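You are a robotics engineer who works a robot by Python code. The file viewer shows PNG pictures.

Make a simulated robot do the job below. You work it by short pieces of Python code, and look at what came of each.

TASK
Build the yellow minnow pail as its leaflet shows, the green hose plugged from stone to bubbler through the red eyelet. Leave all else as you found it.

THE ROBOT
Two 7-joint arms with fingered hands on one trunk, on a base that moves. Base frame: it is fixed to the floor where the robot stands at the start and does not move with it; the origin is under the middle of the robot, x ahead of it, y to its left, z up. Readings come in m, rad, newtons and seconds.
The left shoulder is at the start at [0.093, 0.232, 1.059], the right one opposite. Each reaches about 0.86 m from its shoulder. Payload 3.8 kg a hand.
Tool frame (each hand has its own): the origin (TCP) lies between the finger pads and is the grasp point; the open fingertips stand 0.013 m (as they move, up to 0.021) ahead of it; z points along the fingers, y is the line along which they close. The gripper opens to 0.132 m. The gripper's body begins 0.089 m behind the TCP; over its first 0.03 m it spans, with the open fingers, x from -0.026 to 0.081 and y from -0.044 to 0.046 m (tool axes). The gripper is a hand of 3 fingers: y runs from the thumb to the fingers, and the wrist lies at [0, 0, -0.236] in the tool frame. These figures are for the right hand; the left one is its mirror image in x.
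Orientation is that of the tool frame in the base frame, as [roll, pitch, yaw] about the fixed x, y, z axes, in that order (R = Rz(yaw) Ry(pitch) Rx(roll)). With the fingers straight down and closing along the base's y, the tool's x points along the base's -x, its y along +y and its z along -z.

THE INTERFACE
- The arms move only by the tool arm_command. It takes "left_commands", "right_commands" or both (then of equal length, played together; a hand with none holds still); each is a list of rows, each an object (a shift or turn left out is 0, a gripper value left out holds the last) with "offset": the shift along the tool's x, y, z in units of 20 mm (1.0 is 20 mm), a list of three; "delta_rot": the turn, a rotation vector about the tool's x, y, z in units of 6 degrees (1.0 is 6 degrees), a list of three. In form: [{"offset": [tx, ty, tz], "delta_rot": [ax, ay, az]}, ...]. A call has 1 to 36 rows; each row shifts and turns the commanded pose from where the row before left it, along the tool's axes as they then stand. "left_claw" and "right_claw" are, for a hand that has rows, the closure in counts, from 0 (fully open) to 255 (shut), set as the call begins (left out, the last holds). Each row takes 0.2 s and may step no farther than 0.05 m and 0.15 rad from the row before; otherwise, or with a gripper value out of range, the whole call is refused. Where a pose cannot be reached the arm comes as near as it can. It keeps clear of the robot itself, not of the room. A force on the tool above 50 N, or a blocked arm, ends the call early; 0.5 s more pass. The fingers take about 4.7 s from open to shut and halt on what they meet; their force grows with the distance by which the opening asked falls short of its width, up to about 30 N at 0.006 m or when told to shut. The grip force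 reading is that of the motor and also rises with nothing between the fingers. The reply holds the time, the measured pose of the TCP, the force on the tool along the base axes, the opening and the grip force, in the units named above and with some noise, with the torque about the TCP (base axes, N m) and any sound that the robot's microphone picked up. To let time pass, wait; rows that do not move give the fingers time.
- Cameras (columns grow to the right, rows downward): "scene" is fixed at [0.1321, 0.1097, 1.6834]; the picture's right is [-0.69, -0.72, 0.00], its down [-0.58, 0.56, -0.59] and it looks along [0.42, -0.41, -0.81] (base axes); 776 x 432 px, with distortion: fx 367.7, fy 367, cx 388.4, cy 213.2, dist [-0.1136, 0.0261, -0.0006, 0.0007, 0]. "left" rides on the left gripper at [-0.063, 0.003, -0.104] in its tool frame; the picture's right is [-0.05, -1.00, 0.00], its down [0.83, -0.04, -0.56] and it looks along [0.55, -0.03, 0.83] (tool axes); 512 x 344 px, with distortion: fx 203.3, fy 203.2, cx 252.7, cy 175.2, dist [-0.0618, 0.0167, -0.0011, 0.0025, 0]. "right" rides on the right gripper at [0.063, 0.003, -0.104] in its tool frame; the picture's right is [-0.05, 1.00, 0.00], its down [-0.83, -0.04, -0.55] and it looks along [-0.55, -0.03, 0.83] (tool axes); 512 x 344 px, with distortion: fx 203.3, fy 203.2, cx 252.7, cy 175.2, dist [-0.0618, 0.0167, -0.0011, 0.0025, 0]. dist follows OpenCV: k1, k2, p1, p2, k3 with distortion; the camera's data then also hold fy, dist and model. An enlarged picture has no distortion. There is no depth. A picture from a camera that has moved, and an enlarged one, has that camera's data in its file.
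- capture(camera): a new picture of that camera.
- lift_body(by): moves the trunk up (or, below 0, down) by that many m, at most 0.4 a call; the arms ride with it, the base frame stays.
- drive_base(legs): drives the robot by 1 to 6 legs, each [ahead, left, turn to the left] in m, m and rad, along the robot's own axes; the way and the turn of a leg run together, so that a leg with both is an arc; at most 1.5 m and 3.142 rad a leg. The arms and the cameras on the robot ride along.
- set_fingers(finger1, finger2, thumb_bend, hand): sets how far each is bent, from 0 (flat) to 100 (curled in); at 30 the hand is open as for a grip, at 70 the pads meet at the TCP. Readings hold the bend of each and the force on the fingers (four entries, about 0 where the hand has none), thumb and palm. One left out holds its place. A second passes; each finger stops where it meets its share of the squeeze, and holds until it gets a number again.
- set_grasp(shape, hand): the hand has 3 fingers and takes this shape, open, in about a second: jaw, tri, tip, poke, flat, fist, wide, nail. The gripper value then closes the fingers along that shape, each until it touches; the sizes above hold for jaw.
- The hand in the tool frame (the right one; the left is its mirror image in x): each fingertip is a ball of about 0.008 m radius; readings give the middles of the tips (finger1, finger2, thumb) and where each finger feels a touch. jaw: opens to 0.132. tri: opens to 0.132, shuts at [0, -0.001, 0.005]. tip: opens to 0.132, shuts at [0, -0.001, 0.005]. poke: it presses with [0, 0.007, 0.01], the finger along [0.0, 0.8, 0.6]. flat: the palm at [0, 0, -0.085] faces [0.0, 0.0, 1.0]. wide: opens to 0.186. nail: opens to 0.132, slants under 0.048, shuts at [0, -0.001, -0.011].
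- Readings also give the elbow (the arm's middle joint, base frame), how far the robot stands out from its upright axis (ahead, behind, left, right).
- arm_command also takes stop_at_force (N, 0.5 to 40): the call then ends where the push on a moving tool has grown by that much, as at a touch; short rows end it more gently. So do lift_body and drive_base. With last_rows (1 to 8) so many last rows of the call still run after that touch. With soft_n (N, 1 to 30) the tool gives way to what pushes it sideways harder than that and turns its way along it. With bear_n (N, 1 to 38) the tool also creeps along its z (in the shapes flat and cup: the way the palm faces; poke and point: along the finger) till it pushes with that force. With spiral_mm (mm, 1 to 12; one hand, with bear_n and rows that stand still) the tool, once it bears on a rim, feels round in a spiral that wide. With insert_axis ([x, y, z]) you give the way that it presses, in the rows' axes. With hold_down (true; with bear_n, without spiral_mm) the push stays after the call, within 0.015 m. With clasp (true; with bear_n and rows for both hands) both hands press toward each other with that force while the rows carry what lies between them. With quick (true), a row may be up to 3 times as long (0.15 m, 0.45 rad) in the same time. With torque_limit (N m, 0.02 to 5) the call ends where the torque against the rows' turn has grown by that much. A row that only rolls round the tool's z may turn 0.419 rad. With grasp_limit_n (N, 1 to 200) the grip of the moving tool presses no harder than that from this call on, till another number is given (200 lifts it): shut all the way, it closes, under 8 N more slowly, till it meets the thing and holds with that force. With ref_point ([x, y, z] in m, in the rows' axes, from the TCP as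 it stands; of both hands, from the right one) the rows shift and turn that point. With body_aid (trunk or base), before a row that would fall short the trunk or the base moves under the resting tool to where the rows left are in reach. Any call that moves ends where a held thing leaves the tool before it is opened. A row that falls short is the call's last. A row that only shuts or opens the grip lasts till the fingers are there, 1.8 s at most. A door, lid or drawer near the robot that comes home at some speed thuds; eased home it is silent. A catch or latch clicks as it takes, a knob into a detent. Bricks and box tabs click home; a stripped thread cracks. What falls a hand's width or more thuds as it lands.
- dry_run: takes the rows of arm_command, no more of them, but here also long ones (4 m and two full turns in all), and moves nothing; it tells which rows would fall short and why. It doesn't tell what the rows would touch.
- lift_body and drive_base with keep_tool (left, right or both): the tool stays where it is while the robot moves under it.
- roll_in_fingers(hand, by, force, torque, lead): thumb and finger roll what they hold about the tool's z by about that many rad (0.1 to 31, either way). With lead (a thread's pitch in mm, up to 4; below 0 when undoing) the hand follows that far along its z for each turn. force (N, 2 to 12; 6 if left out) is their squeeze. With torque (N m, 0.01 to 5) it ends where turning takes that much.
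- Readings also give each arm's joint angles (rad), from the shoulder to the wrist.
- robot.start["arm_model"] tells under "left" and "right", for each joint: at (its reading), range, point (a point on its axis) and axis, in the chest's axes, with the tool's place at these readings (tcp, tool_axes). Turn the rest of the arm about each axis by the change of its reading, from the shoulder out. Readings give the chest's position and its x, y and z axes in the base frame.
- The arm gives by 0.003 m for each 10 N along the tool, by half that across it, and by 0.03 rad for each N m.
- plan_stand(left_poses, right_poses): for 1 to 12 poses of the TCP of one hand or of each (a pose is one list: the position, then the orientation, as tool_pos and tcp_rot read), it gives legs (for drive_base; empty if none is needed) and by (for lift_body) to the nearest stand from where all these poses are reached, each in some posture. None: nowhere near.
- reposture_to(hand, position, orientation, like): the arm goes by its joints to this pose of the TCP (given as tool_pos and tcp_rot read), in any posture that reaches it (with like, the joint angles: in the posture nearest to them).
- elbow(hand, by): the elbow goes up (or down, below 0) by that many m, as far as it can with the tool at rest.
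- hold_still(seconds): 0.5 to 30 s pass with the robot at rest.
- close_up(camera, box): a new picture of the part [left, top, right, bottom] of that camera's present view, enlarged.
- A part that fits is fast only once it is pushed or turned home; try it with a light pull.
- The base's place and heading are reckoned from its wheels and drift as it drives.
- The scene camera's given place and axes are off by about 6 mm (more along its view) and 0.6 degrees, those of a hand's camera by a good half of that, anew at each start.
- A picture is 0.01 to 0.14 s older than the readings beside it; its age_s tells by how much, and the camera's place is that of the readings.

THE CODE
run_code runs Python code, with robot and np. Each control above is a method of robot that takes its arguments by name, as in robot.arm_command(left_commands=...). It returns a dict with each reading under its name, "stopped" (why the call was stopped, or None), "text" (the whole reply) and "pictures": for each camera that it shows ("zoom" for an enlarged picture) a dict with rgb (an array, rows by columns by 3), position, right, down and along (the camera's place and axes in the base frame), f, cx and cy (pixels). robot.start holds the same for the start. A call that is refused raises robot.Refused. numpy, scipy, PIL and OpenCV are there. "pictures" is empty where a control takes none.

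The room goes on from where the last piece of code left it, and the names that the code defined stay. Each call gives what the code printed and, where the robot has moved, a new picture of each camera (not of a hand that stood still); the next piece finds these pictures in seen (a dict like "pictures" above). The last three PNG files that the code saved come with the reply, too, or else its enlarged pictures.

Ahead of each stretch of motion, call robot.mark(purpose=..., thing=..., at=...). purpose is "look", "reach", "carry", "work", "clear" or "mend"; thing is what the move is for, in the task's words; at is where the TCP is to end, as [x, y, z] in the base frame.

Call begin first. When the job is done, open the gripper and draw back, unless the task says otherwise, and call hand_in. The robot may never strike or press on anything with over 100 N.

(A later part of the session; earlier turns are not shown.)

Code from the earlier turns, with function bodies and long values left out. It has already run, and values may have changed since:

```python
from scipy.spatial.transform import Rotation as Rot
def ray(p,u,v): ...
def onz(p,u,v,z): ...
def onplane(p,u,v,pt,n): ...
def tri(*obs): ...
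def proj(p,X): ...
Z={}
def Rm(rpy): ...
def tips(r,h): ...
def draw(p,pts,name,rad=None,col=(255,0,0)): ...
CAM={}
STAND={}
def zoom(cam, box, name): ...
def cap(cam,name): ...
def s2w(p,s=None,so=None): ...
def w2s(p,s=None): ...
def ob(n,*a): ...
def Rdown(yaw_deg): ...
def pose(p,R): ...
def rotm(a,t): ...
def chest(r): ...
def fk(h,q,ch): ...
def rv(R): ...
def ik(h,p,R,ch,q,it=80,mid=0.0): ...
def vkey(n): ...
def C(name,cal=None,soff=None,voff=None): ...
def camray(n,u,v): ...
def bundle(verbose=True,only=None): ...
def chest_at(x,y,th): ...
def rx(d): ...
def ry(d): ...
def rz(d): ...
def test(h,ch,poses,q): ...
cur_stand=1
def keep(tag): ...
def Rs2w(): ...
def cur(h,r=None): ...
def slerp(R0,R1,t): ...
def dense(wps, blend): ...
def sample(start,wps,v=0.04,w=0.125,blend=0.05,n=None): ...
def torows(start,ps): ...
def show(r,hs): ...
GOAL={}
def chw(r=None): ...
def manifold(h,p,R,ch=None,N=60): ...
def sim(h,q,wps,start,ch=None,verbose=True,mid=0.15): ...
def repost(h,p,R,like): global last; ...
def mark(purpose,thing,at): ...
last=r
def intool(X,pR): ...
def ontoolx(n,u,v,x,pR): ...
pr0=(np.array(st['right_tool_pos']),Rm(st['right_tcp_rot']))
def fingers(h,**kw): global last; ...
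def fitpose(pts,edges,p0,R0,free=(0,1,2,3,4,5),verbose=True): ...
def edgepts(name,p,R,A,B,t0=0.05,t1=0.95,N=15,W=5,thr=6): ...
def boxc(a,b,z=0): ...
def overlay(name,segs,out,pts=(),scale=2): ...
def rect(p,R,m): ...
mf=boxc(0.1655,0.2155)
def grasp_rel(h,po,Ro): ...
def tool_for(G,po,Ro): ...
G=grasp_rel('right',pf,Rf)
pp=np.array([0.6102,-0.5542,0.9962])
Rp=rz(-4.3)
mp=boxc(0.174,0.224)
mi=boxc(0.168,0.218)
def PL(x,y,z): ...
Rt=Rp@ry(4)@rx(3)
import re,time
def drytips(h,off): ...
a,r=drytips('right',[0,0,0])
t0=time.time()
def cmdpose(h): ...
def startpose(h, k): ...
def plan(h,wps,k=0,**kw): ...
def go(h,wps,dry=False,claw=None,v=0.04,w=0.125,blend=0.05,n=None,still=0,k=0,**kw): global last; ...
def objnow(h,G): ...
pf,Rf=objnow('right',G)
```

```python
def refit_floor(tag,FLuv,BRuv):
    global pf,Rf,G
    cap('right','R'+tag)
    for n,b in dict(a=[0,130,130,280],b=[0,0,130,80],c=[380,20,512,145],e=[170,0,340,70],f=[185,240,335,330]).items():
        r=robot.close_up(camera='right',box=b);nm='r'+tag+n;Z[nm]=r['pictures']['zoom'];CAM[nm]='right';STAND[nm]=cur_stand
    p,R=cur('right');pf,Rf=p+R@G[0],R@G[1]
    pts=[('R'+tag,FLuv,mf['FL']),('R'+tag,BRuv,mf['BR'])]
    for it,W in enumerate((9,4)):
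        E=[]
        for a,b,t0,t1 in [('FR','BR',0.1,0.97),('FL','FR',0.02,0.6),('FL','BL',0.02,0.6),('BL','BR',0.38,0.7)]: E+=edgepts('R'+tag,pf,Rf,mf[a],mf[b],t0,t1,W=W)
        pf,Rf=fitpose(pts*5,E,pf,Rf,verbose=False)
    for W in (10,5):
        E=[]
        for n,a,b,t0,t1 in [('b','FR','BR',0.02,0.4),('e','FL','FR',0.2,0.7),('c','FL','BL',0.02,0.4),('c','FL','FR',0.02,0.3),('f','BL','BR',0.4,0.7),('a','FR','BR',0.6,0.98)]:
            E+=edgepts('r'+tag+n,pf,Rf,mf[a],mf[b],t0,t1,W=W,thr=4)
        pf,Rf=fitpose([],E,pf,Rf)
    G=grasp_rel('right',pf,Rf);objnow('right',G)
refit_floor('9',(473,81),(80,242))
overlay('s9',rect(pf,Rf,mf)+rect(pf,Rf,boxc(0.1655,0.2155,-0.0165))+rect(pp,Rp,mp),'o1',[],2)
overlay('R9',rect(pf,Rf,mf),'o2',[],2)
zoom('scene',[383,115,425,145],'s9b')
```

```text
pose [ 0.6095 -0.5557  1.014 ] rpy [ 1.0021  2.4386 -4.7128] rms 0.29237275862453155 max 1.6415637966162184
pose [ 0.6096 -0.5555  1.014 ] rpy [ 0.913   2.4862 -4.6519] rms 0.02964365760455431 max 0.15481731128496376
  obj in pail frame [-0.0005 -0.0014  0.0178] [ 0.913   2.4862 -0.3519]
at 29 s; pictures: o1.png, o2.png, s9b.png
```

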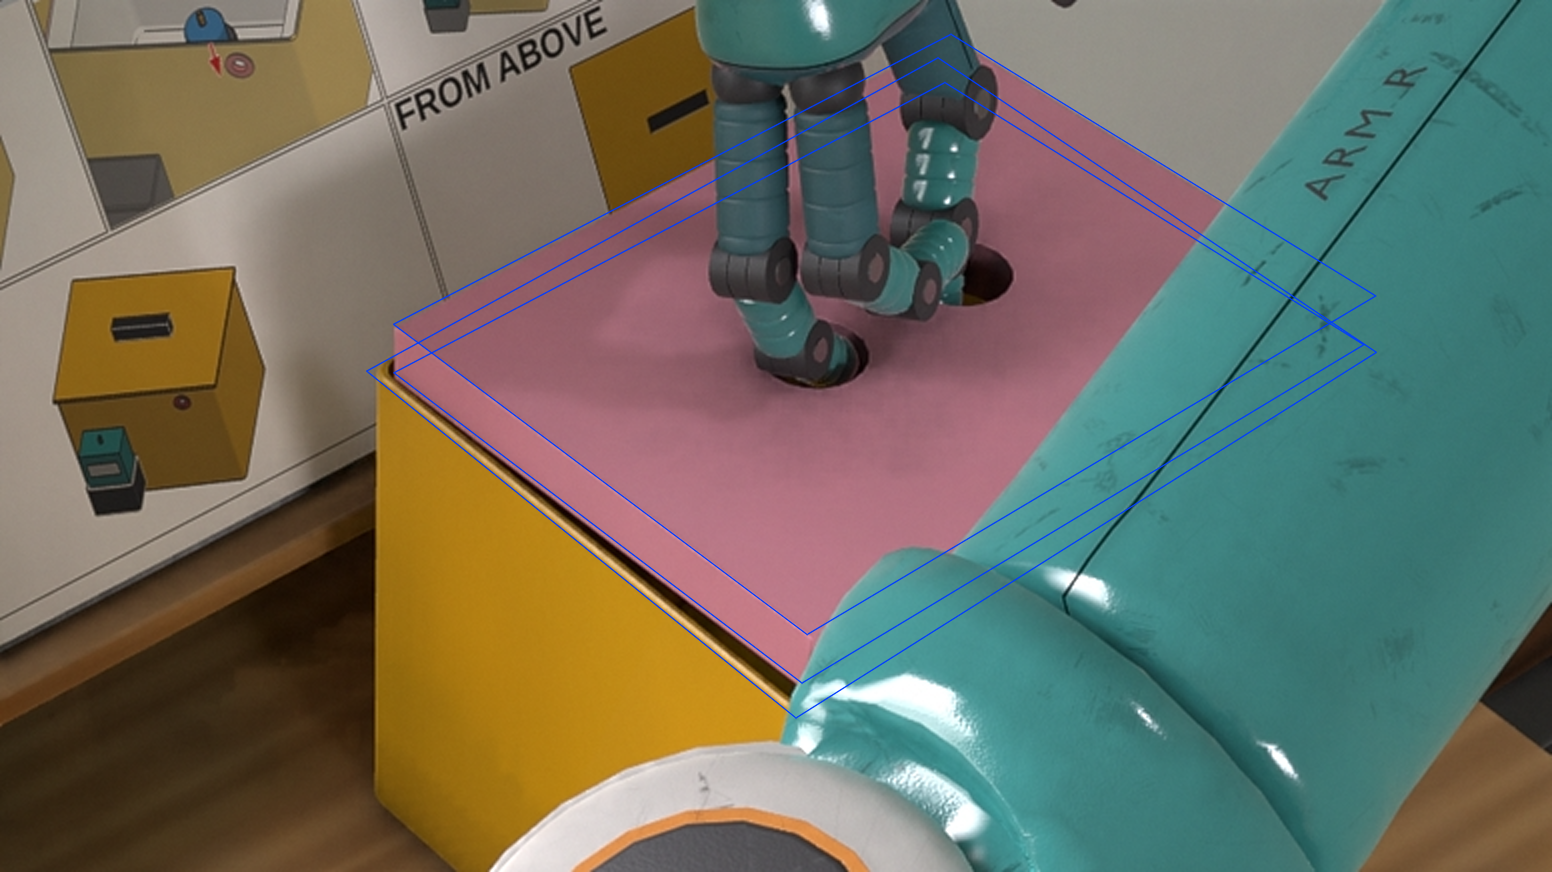

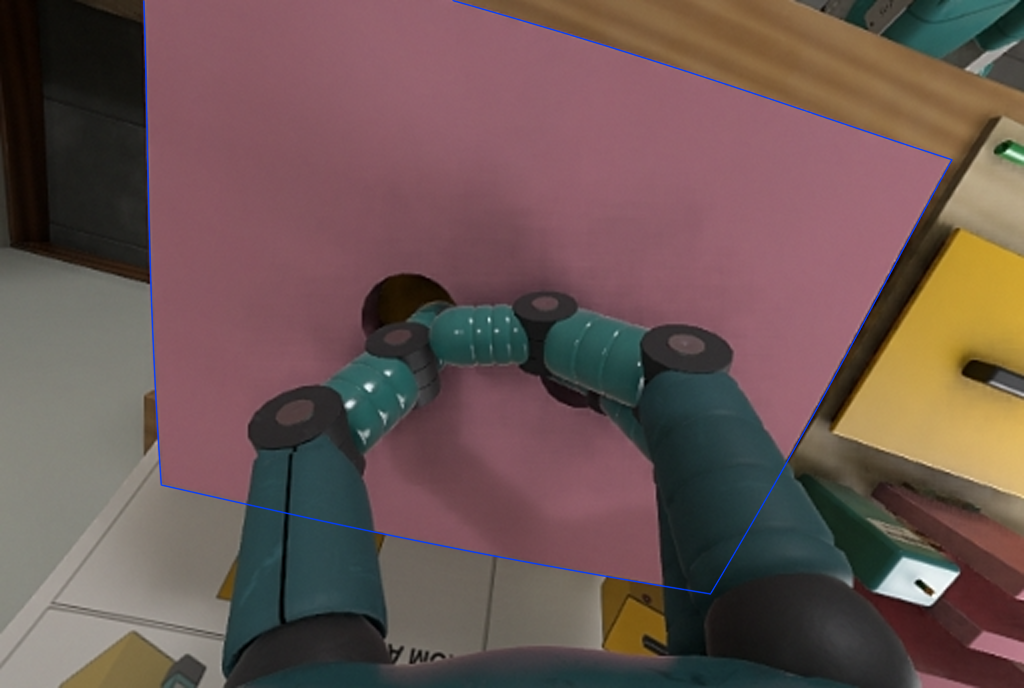

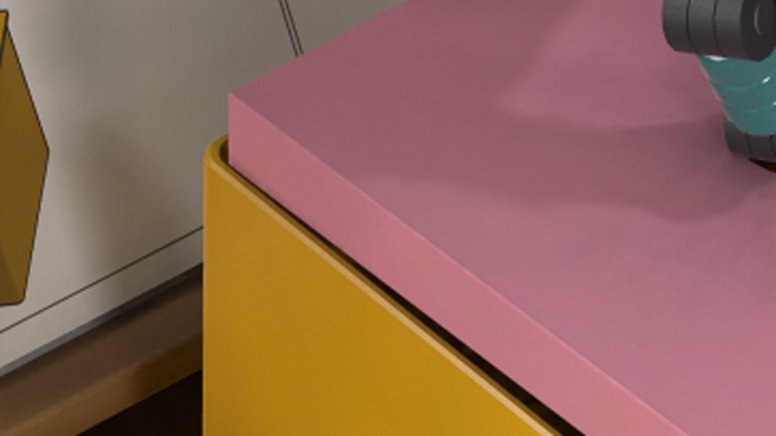

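```python
c=cmdpose('right');m=cur('right');print('track',1000*(m[0]-c[0]),np.degrees(rv(m[1]@c[1].T)),last['chest position'],last['robot x, y, heading'])
Rt=Rp@ry(2.5)@rx(0.8)
go('right',[tool_for(G,PL(0.0008,0.0003,0.018),Rt)],n=2,k=0.3,still=1)
pf,Rf=objnow('right',G);print(last['chest position'],last['robot x, y, heading'])
```

```text
track [-1.4718 -0.4179  0.3873] [0.2366 0.2643 0.1807] [0.2076, -0.0253, 1.1709] [0.2139, -0.0213, 0.49]
t 30.1 stopped: None
right p [ 0.605  -0.5519  1.014 ] F [0.3, -1.4, -0.2] T [0.01, -0.01, -0.03] gap 0.0138 grip 3.6 bend [85.0, 68.0, 64.0] ff [0.0, 3.8, 0.0, 0.1, 4.7, 0.0] 
  tips [[0.0114, -0.0153, -0.0165], [-0.0122, 0.0113, 0.0059], [0.0008, -0.0255, 0.0072]] q [1.536, 2.419, -1.714, 1.674, -1.229, 1.648, 1.342] elbow [0.3795, -0.5155, 1.2918]
  > right_touch: [-, [-0.0099, 0.0058, 0.0062], [-0.0023, -0.0191, 0.0057]]
  > right joints allow a turn about the tool's z of: [1.745, -4.363]
  err mm [-0.4391 -1.0296  0.0642] deg [ 0.1114 -0.0226 -0.3568] track [-0.8807 -1.155   0.1804]
  obj in pail frame [ 0.0004 -0.0008  0.0181] [ 0.913   2.4862 -0.3519]
[0.2075, -0.0254, 1.1709] [0.2139, -0.0213, 0.49]
at 30 s; pictures: scene
```

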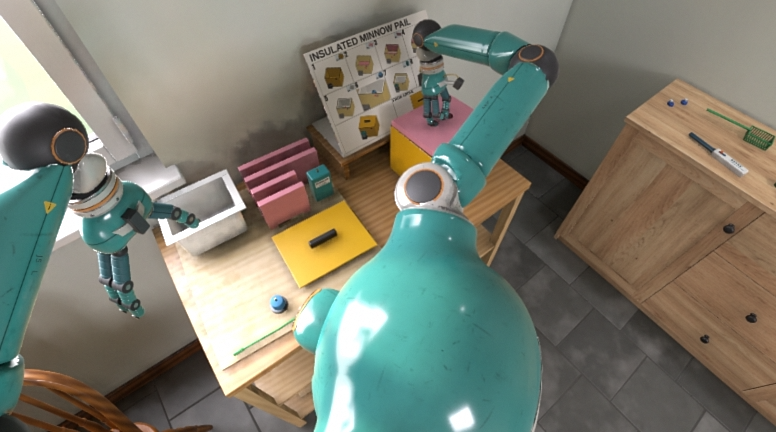

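```python
go('right',[tool_for(G,PL(0.0006,0.0000,0.004),Rt)],v=0.002,stop_at_force=3)
pf,Rf=objnow('right',G)
zoom('scene',[383,110,455,170],'s10')
```

```text
t 32.3 stopped: None
right p [ 0.6064 -0.5518  0.9998] F [0.5, 0.2, -0.4] T [-0.03, 0.0, -0.02] gap 0.014 grip 3.8 bend [85.0, 68.0, 64.0] ff [0.0, 3.8, 0.0, 0.0, 3.9, 0.0] 
  tips [[0.0114, -0.0153, -0.0165], [-0.0122, 0.0113, 0.0059], [0.0003, -0.0263, 0.0069]] q [1.529, 2.412, -1.751, 1.682, -1.23, 1.6, 1.333] elbow [0.3832, -0.517, 1.2943]
  > right_touch: [-, [-0.0093, 0.0056, 0.0061], [-0.0018, -0.0189, 0.0068]]
  > right joints allow a turn about the tool's z of: [1.745, -4.363]
  err mm [ 1.183  -0.648  -0.1358] deg [0.0444 0.0202 0.118 ] track [ 1.183  -0.648  -0.1358]
  obj in pail frame [ 0.0018 -0.0005  0.0039] [0.8428 2.5234 0.1199]
at 32 s; pictures: scene, right, s10.png
```

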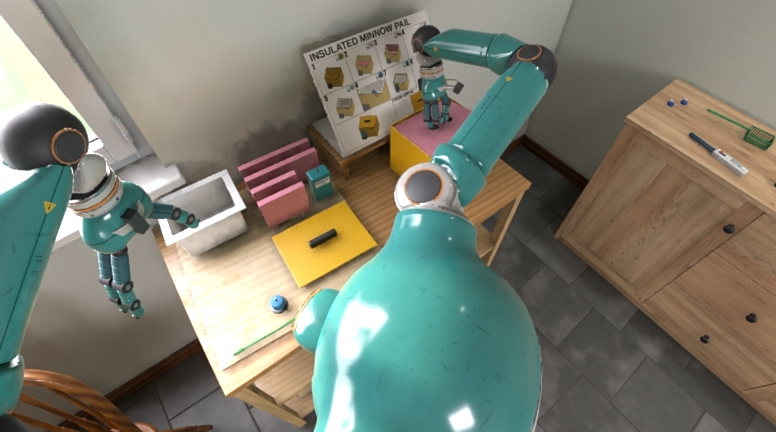

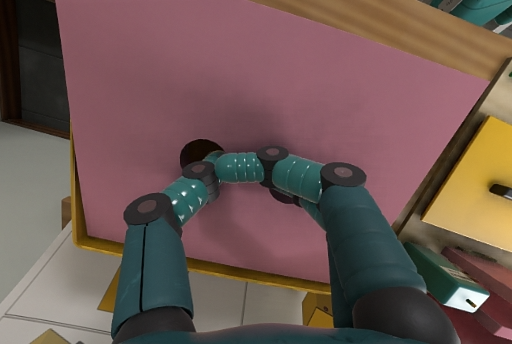

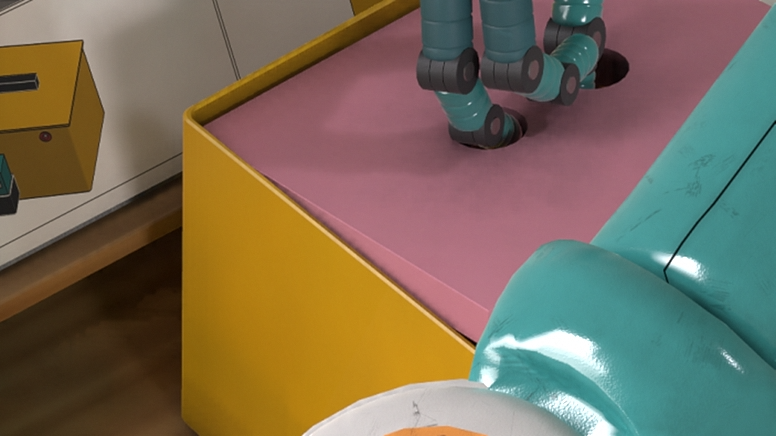

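```python
p,R=cur('right');pf,Rf=p+R@G[0],ry(7)@R@G[1];G=grasp_rel('right',pf,Rf)
refit_floor('10',(490,82),(86,236))
segs=rect(pf,Rf,mf)+rect(pf,Rf,boxc(0.1655,0.2155,-0.0165))+rect(pp,Rp,mp)
for k,v in boxc(0.1655,0.2155,-0.0165).items(): print(k,'bottom',Rp.T@(pf+Rf@np.array(v)-pp),'top',Rp.T@(pf+Rf@np.array(mf[k])-pp))
overlay('s10',segs,'o1',[],2)
zoom('right',[55,200,125,265],'r10g');overlay('r10g',rect(pf,Rf,mf)+rect(pp,Rp,mp)+rect(pp,Rp,mi),'r10g',[],2)
zoom('left',[465,195,512,240],'l10');overlay('l10',segs,'l10',[],2)
```

```text
pose [ 0.6111 -0.5556  1.0003] rpy [ 0.1733  9.1719 -4.2547] rms 0.01850927532700019 max 0.052802115997844234
pose [ 0.6111 -0.5556  1.0003] rpy [ 0.1794  9.1732 -4.2591] rms 0.018007235170620868 max 0.061564401104536925
  obj in pail frame [ 0.001  -0.0013  0.0041] [0.1794 9.1732 0.0409]
FL bottom [-0.0834  0.1064  0.0014] top [-0.0807  0.1064  0.0176]
FR bottom [-0.0833 -0.1091  0.0007] top [-0.0807 -0.1091  0.017 ]
BL bottom [ 0.08    0.1065 -0.025 ] top [ 0.0826  0.1065 -0.0087]
BR bottom [ 0.0801 -0.109  -0.0257] top [ 0.0827 -0.109  -0.0094]
at 32 s; pictures: o1.png, r10g.png, l10.png
```

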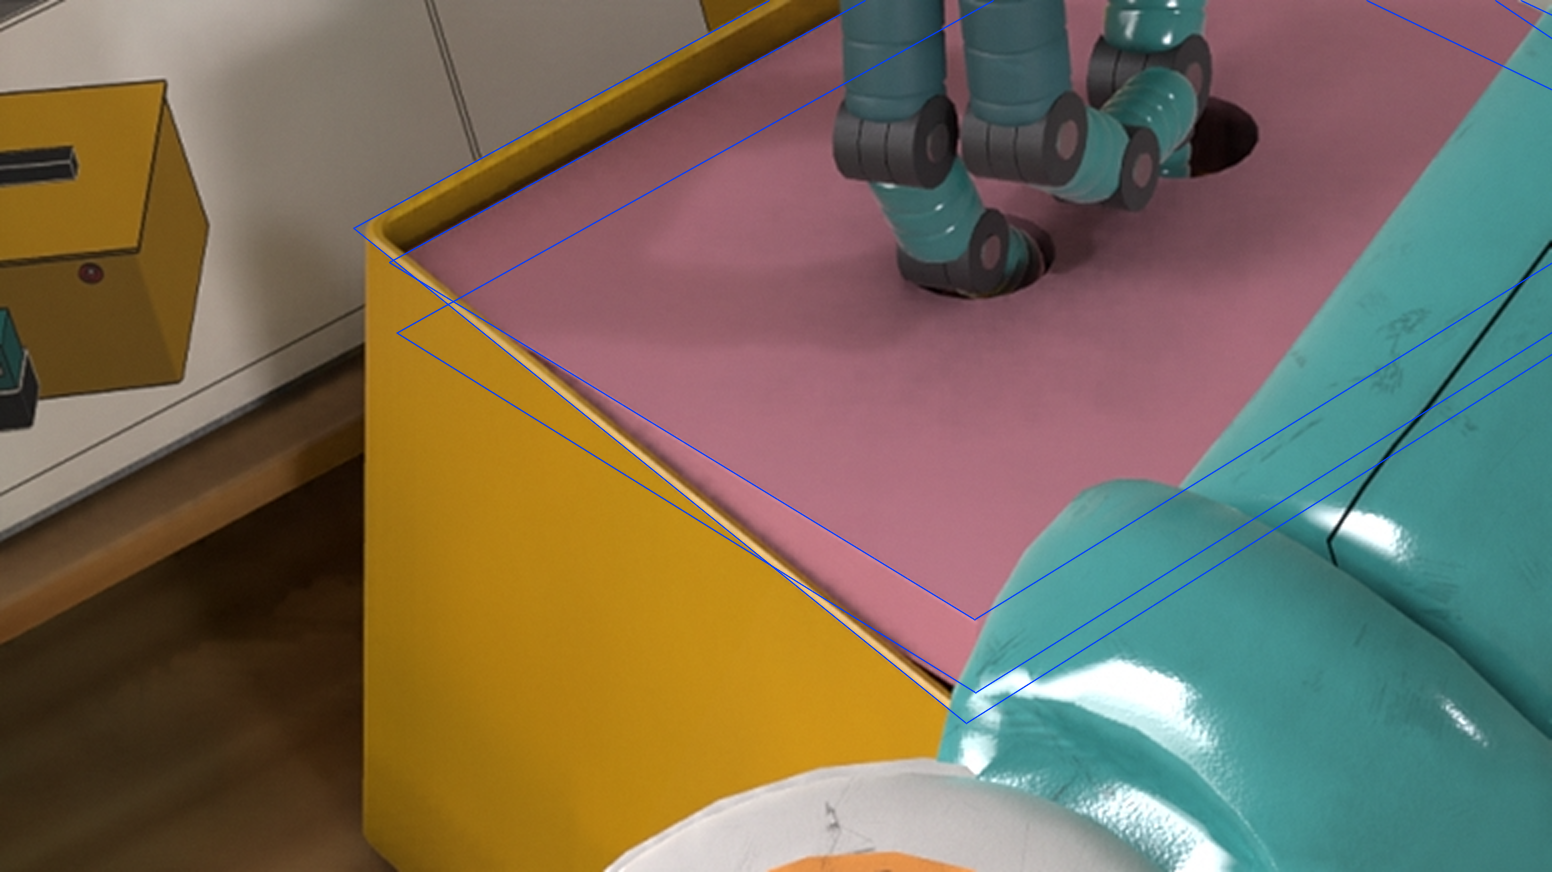

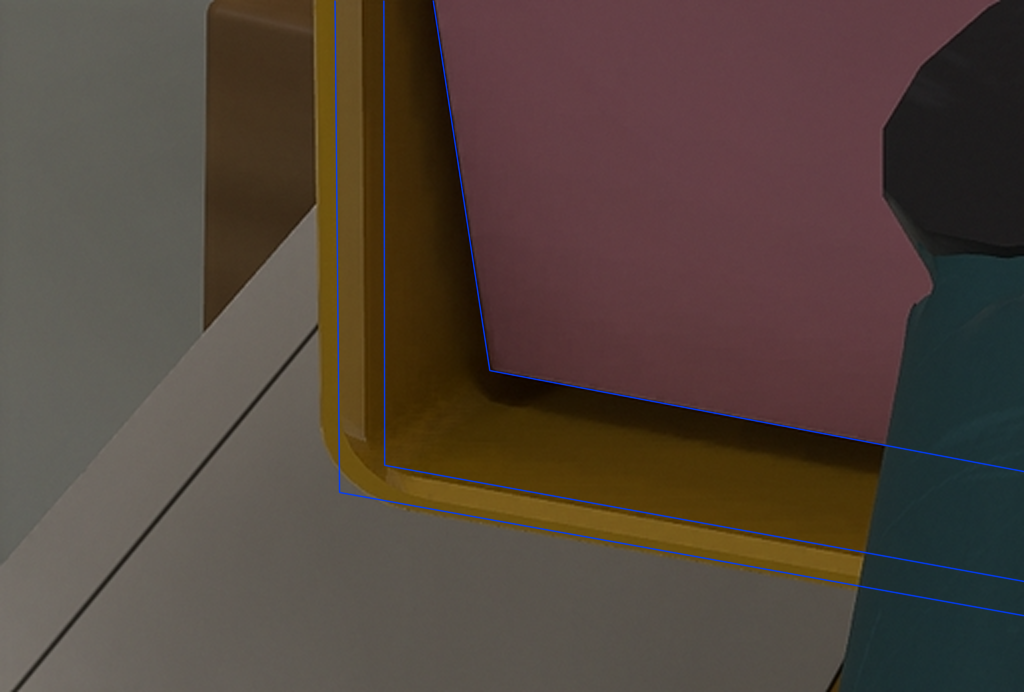

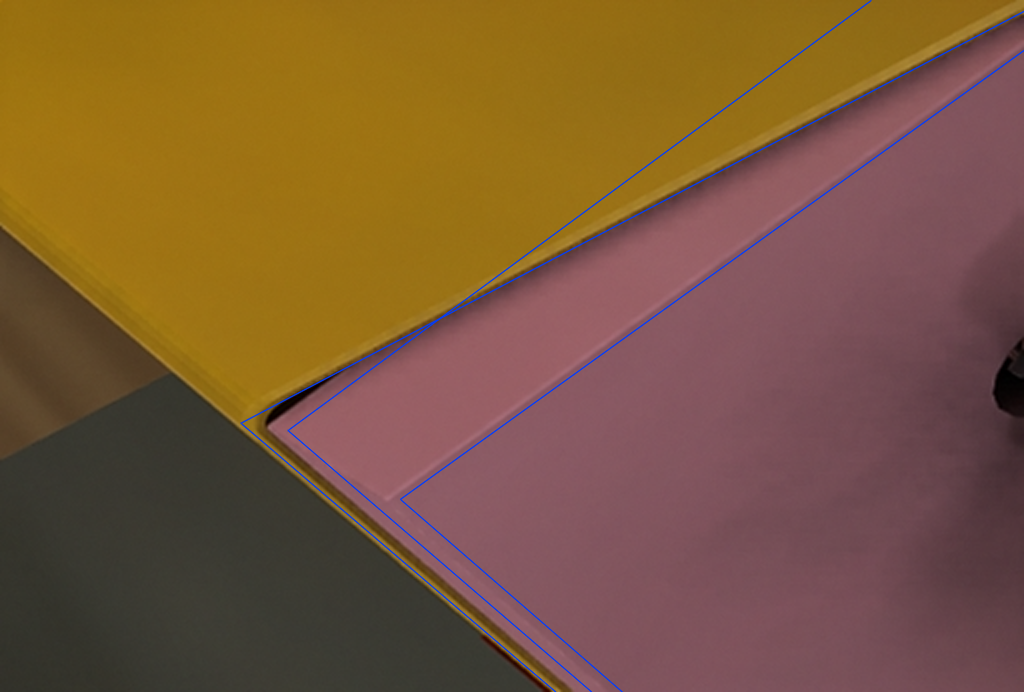

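```python
prL=(np.array([0.3732,0.0323,1.2277]),Rm([3.141,-0.006,3.141]))
for x in (0.04,0.05,0.06):
    print(x,[ontoolx('s1_lid',u,v,x,prL) for u,v in [(247,208),(292,172),(272,278),(316,248)]])
def ontooly(n,u,v,y,pR): return intool(onplane(C(n),u,v,pR[0]+pR[1][:,1]*y,pR[1][:,1]),pR)
print([ontooly('sp',u,v,0.009,pr0) for u,v in [(546,260),(534,304),(552,318)]])
zoom('scene',[395,10,495,135],'s10h')
zoom('scene',[60,140,220,325],'s10l')
```

```text
0.04 [array([ 0.04  ,  0.006 , -0.1309]), array([ 0.04  , -0.0068, -0.1322]), array([ 0.04  ,  0.0064, -0.0996]), array([ 0.04  , -0.0066, -0.0986])]
0.05 [array([ 0.05  ,  0.0094, -0.1462]), array([ 0.05  , -0.0028, -0.1474]), array([ 0.05  ,  0.0097, -0.1163]), array([ 0.05  , -0.0026, -0.1154])]
0.06 [array([ 0.06  ,  0.0127, -0.1614]), array([ 0.06  ,  0.0011, -0.1626]), array([ 0.06  ,  0.0131, -0.1331]), array([ 0.06  ,  0.0014, -0.1322])]
[array([-0.0453,  0.009 , -0.1372]), array([-0.0448,  0.009 , -0.1079]), array([-0.0337,  0.009 , -0.1068])]
at 32 s; pictures: s10h.png, s10l.png
```

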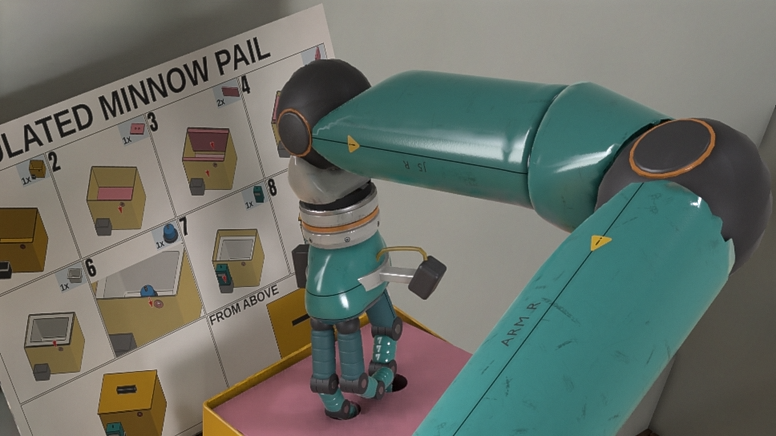

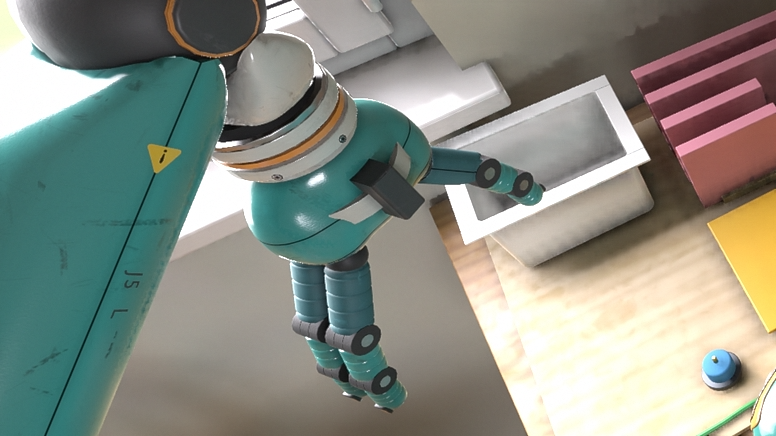

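```python
Rt=Rp@ry(9.2)@rx(0.2)
go('right',[tool_for(G,PL(0.002,-0.0004,0.003),Rt),tool_for(G,PL(0.002,-0.0004,-0.005),Rt)],v=0.0015,blend=0.0005,k=1,stop_at_force=4)
pf,Rf=objnow('right',G)
zoom('left',[465,195,512,240],'l11')
```

```text
t 34.2 stopped: None
right p [ 0.6061 -0.5519  0.9899] F [-0.9, 0.2, 0.3] T [-0.02, 0.01, -0.01] gap 0.014 grip 4.0 bend [85.0, 68.0, 64.0] ff [0.1, 3.8, 0.0, 0.0, 3.9, 0.1] 
  tips [[0.0114, -0.0153, -0.0165], [-0.0122, 0.0113, 0.0059], [0.0003, -0.0263, 0.0069]] q [1.525, 2.402, -1.775, 1.684, -1.23, 1.573, 1.335] elbow [0.389, -0.5148, 1.2942]
  > right_touch: [-, [-0.0102, 0.0051, 0.0053], [-0.002, -0.0195, 0.0074]]
  > right joints allow a turn about the tool's z of: [1.745, -4.363]
  err mm [-1.3934 -0.9585 -0.7851] deg [-0.0223 -0.0253  0.0442] track [-0.1242 -1.309  -0.955 ]
  obj in pail frame [ 0.0007 -0.0015 -0.0058] [0.1794 9.1732 0.0409]
at 34 s; pictures: scene, right, l11.png
```

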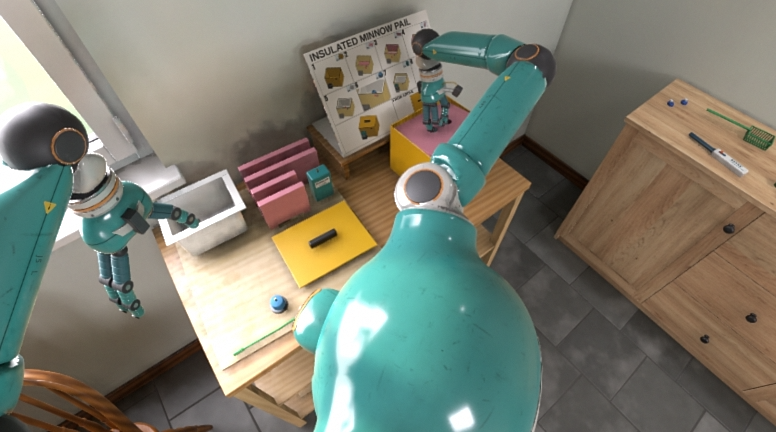

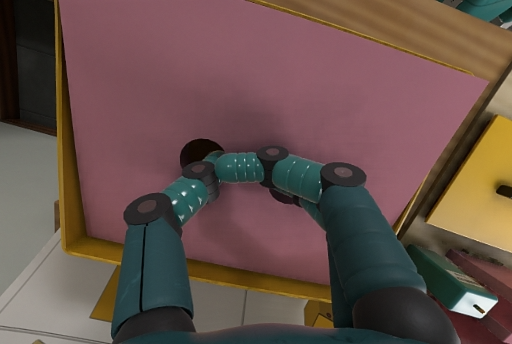

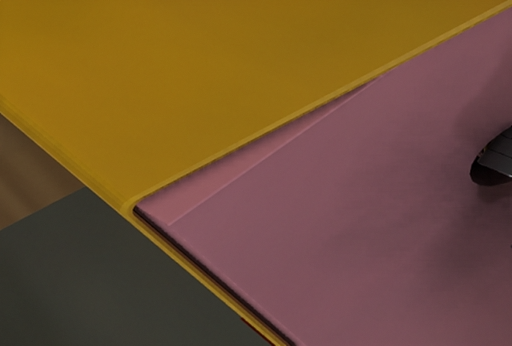

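```python
go('right',[tool_for(G,PL(0.0015,0.0,-0.008),Rt),tool_for(G,PL(0.0015,0.0,-0.05),Rt)],v=0.004,blend=0.001,stop_at_force=4)
pf,Rf=objnow('right',G)
```

```text
t 37.1 stopped: None
right p [ 0.6075 -0.5506  0.9458] F [0.6, 0.8, 0.1] T [0.01, 0.04, 0.02] gap 0.014 grip 4.1 bend [85.0, 68.0, 64.0] ff [0.0, 3.9, 0.0, 0.0, 3.9, 0.0] 
  tips [[0.0114, -0.0153, -0.0165], [-0.0122, 0.0113, 0.0059], [0.0003, -0.0263, 0.0069]] q [1.536, 2.354, -1.913, 1.689, -1.237, 1.433, 1.344] elbow [0.4, -0.5185, 1.2872]
  > right_touch: [-, [-0.0103, 0.0063, 0.0056], [-0.0019, -0.0193, 0.0063]]
  > right joints allow a turn about the tool's z of: [1.745, -4.363]
  err mm [ 0.4775 -0.0974  0.1149] deg [-0.0223 -0.0253  0.0442] track [ 0.4775 -0.0974  0.1149]
  obj in pail frame [ 0.002  -0.0001 -0.0499] [0.1794 9.1732 0.0409]
at 37 s; pictures: scene, right
```

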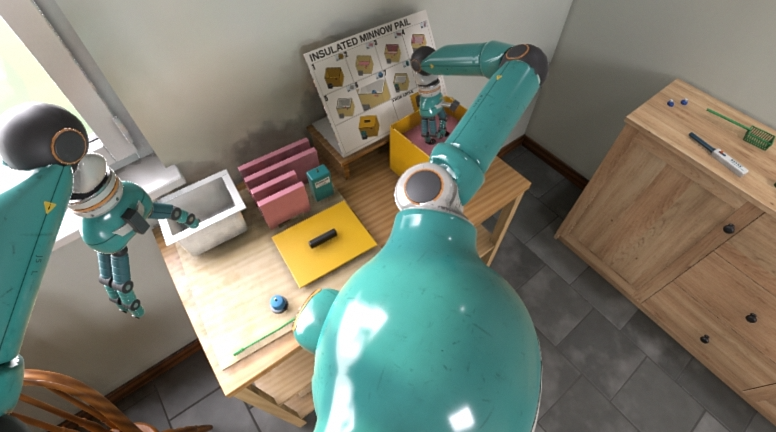

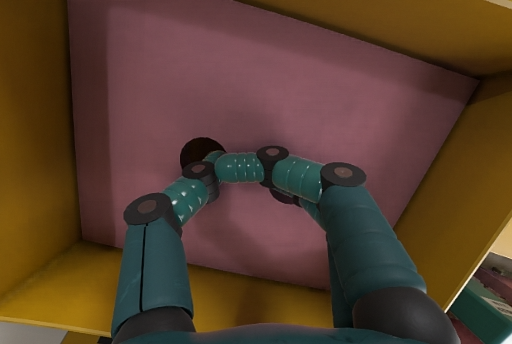

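```python
p,R=cur('right');pf,Rf=p+R@G[0],ry(-5)@R@G[1];G=grasp_rel('right',pf,Rf)
refit_floor('12',(477,80),(81,240))
w1=tool_for(G,PL(0.0009,-0.0003,-0.09),Rp@ry(0.5));w2=tool_for(G,PL(0.0007,-0.0003,-0.158),Rp)
print(w2[1][:,2],[Rp.T@(w2[0]+w2[1]@np.array(x)-pp) for x in [(0.081,0.015,-0.1),(0.081,-0.015,-0.1),(-0.042,0,-0.135),(-0.032,0,-0.165)]])
go('right',[w1,w2],v=0.005,blend=0.005,stop_at_force=4)
pf,Rf=objnow('right',G)
```

```text
pose [ 0.6132 -0.5544  0.9457] rpy [ 0.7875  4.5296 -4.0779] rms 0.04061576676184884 max 0.23526995831592537
pose [ 0.6132 -0.5544  0.9457] rpy [ 0.7997  4.5267 -4.0764] rms 0.041482775572309186 max 0.19362287906610992
  obj in pail frame [ 0.003  -0.     -0.0505] [0.7997 4.5267 0.2236]
[-0.2152 -0.043  -0.9756] [array([-0.064 , -0.0006, -0.043 ]), array([-0.0549, -0.0292, -0.0432]), array([ 0.0623,  0.0235, -0.036 ]), array([ 0.0594,  0.0224, -0.0045])]
t 42.4 stopped: stopped in row 24 (right hand): the force on the tool changed by as much as was asked; the commanded pose now lies on the row's line, as far along as the tool got
right p [ 0.6061 -0.5507  0.8426] F [0.2, -0.6, 1.4] T [-0.02, -0.05, 0.0] gap 0.0134 grip 3.5 bend [85.0, 67.0, 64.0] ff [0.1, 3.9, 0.1, 0.1, 3.3, 0.0] 
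  tips [[0.0114, -0.0153, -0.0165], [-0.012, 0.014, 0.0059], [-0.0002, -0.0254, 0.0062]] q [1.553, 2.229, -2.244, 1.707, -1.257, 1.014, 1.386] elbow [0.43, -0.5148, 1.2707]
  > right_touch: [-, [-0.0116, 0.009, 0.0078], [-0.0022, -0.0183, 0.0079]]
  > right joints allow a turn about the tool's z of: [1.571, -4.363]
  > stopped in row 24 (right hand): the force on the tool changed by as much as was asked; the commanded pose now lies on the row's line, as far along as the tool got
  err mm [ 0.9044 -0.0083  4.8531] deg [-0.1047 -0.0892  0.1538] track [ 0.9044 -0.0083  4.8531]
  obj in pail frame [ 0.0016 -0.0002 -0.1531] [-0.0979 -0.0967  0.1539]
at 42 s; pictures: scene, right, R12.png
```

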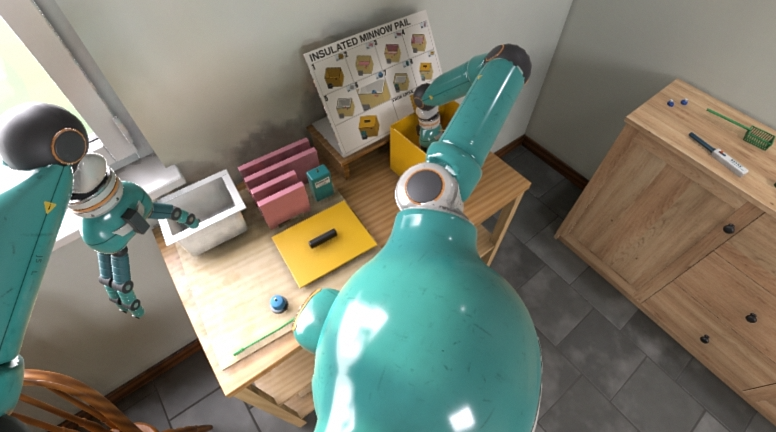

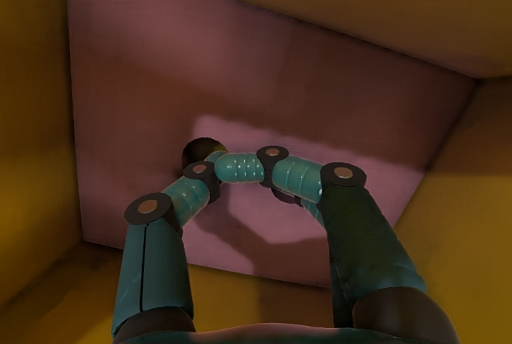

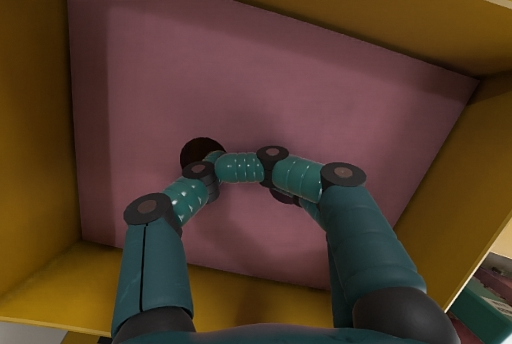

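```python
mark('clear','pink floor foam',[0.61,-0.55,1.04])
fingers('right',finger2=63,thumb_bend=58)
refit_floor('13',(477,80),(81,240))
print(Rp.T@(pf-pp))
```

```text
t 43.7 stopped: None
right p [ 0.6061 -0.5519  0.8438] F [-1.3, -0.3, 2.4] T [0.08, 0.0, -0.04] gap 0.0214 grip 1.6 bend [85.0, 64.0, 57.0] ff [0.0, 2.2, 0.0, 0.0, 1.1, 0.0] 
  tips [[0.0114, -0.0153, -0.0165], [-0.0116, 0.0176, 0.0062], [0.0001, -0.0391, 0.0081]] q [1.553, 2.231, -2.239, 1.707, -1.255, 1.018, 1.386] elbow [0.43, -0.5148, 1.2707]
  > left_mean force: [0.03, 0.08, -0.26]
  > right_mean force: [-0.51, -0.25, 2.34]
  > right_touch: [-, [-0.0134, 0.0355, -0.0018], [-0.0066, -0.0441, -0.0014]]
pose [ 0.6122 -0.5546  0.8415] rpy [-0.0994  0.1358 -3.6212] rms 0.0315702913359464 max 0.08270036889148234
pose [ 0.6122 -0.5548  0.8415] rpy [-0.0329  0.1179 -3.6119] rms 0.05096117773720978 max 0.19138193657964173
  obj in pail frame [ 0.0021 -0.0004 -0.1547] [-0.0329  0.1179  0.6881]
[ 0.0021 -0.0004 -0.1547]
at 44 s; pictures: scene, right, R13.png
```

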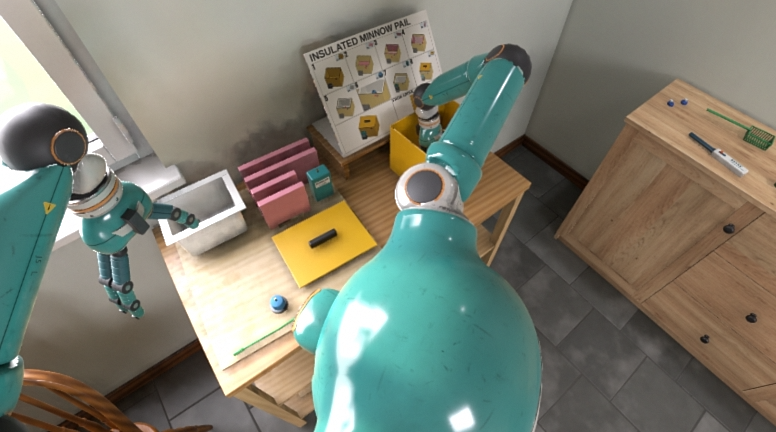

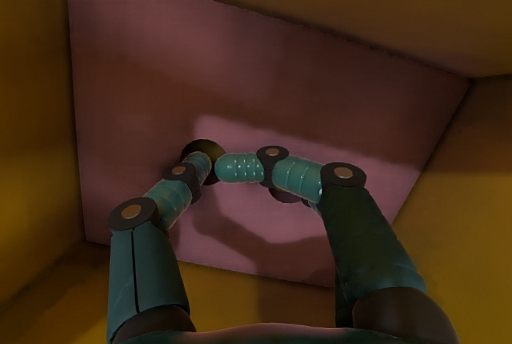

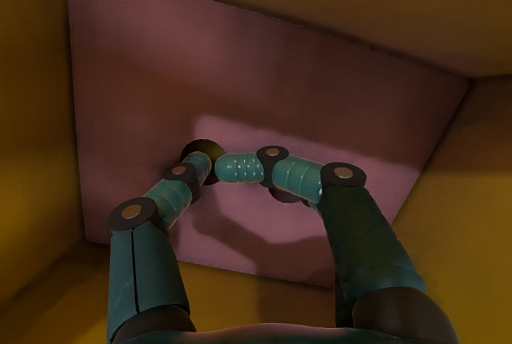

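```python
p,R=cur('right')
go('right',[(p+[0,0.003,0.006],R),(p+[0,0.004,0.022],R)],v=0.005,blend=0.003)
if max(last['right_finger forces'])<0.4:
    go('right',[(p+[0.008,0.004,0.12],R),(np.array([0.625,-0.535,1.06]),Rdown(22)@ry(5))],v=0.04,claw=200)
```

```text
t 44.4 stopped: stopped in row 2 (right hand): the held thing left the tool; the commanded pose is now the measured one
right p [ 0.6066 -0.5501  0.8463] F [0.0, -0.1, -0.8] T [-0.03, -0.02, -0.01] gap 0.0182 grip 0.1 bend [85.0, 64.0, 56.0] ff [0.1, 0.1, 0.0, 0.0, 0.1, 0.0] 
  tips [[0.0114, -0.0153, -0.0165], [-0.0116, 0.0176, 0.0062], [-0.0002, -0.0358, 0.0063]] q [1.55, 2.234, -2.225, 1.71, -1.258, 1.028, 1.388] elbow [0.4305, -0.5144, 1.2731]
  > right joints allow a turn about the tool's z of: [1.571, -4.363]
  > stopped in row 2 (right hand): the held thing left the tool; the commanded pose is now the measured one
  err mm [  0.5033  -2.2009 -19.5   ] deg [ 0.     -0.      0.1146] track [  0.5033  -2.2009 -19.5   ]
t 46.3 stopped: None
right p [ 0.6231 -0.5342  1.0607] F [0.5, 0.3, -0.8] T [0.01, -0.02, 0.0] gap 0.0288 grip 0.0 bend [62.0, 61.0, 61.0] ff [0.0, 0.0, 0.1, 0.0, 0.0, 0.0] 
  tips [[0.0121, 0.0217, 0.0051], [-0.0112, 0.0216, 0.0063], [-0.0005, -0.0234, 0.0041]] q [1.559, 2.534, -1.546, 1.782, -1.234, 1.618, 1.25] elbow [0.3411, -0.5159, 1.2956]
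  > right joints allow a turn about the tool's z of: [1.745, -4.189]
  err mm [-1.8829  0.8143  0.7   ] deg [ 0.0042  0.2324 -0.0204] track [-1.8829  0.8143  0.7   ]
at 46 s; pictures: scene, right
```

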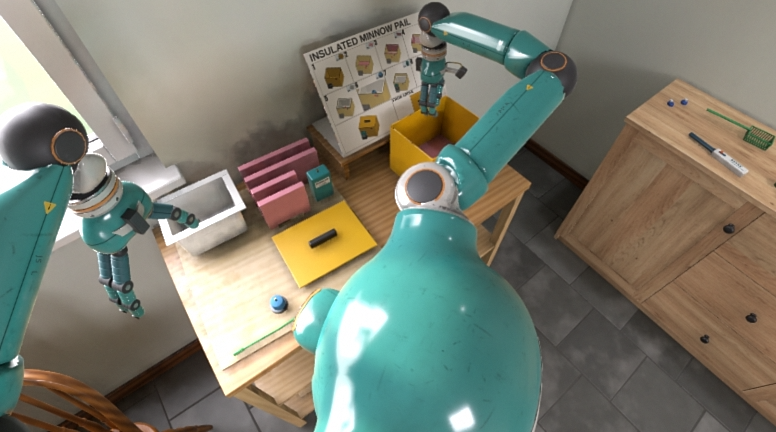

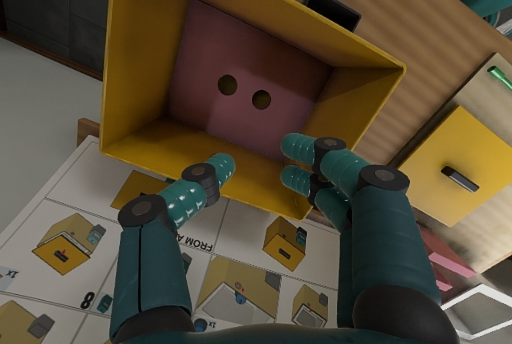

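```python
keep('14')
def qz(cam,box,name):
    r=robot.close_up(camera=cam,box=[int(b) for b in box]);Z[name]=r['pictures']['zoom'];CAM[name]=cam;STAND[name]=cur_stand
qz('right',[85,110,165,180],'r14a');qz('right',[345,35,425,110],'r14b');qz('right',[255,180,335,235],'r14c');qz('right',[80,0,160,70],'r14d');qz('right',[280,0,370,55],'r14e')
qz('scene',[383,90,483,175],'s14')
segs=rect(pp,Rp,mp)+rect(pp,Rp,mi)
for n in ('r14a','r14b','s14'): overlay(n,segs,'o'+n,[],2)
```

```text
at 46 s; pictures: or14a.png, or14b.png, os14.png
```

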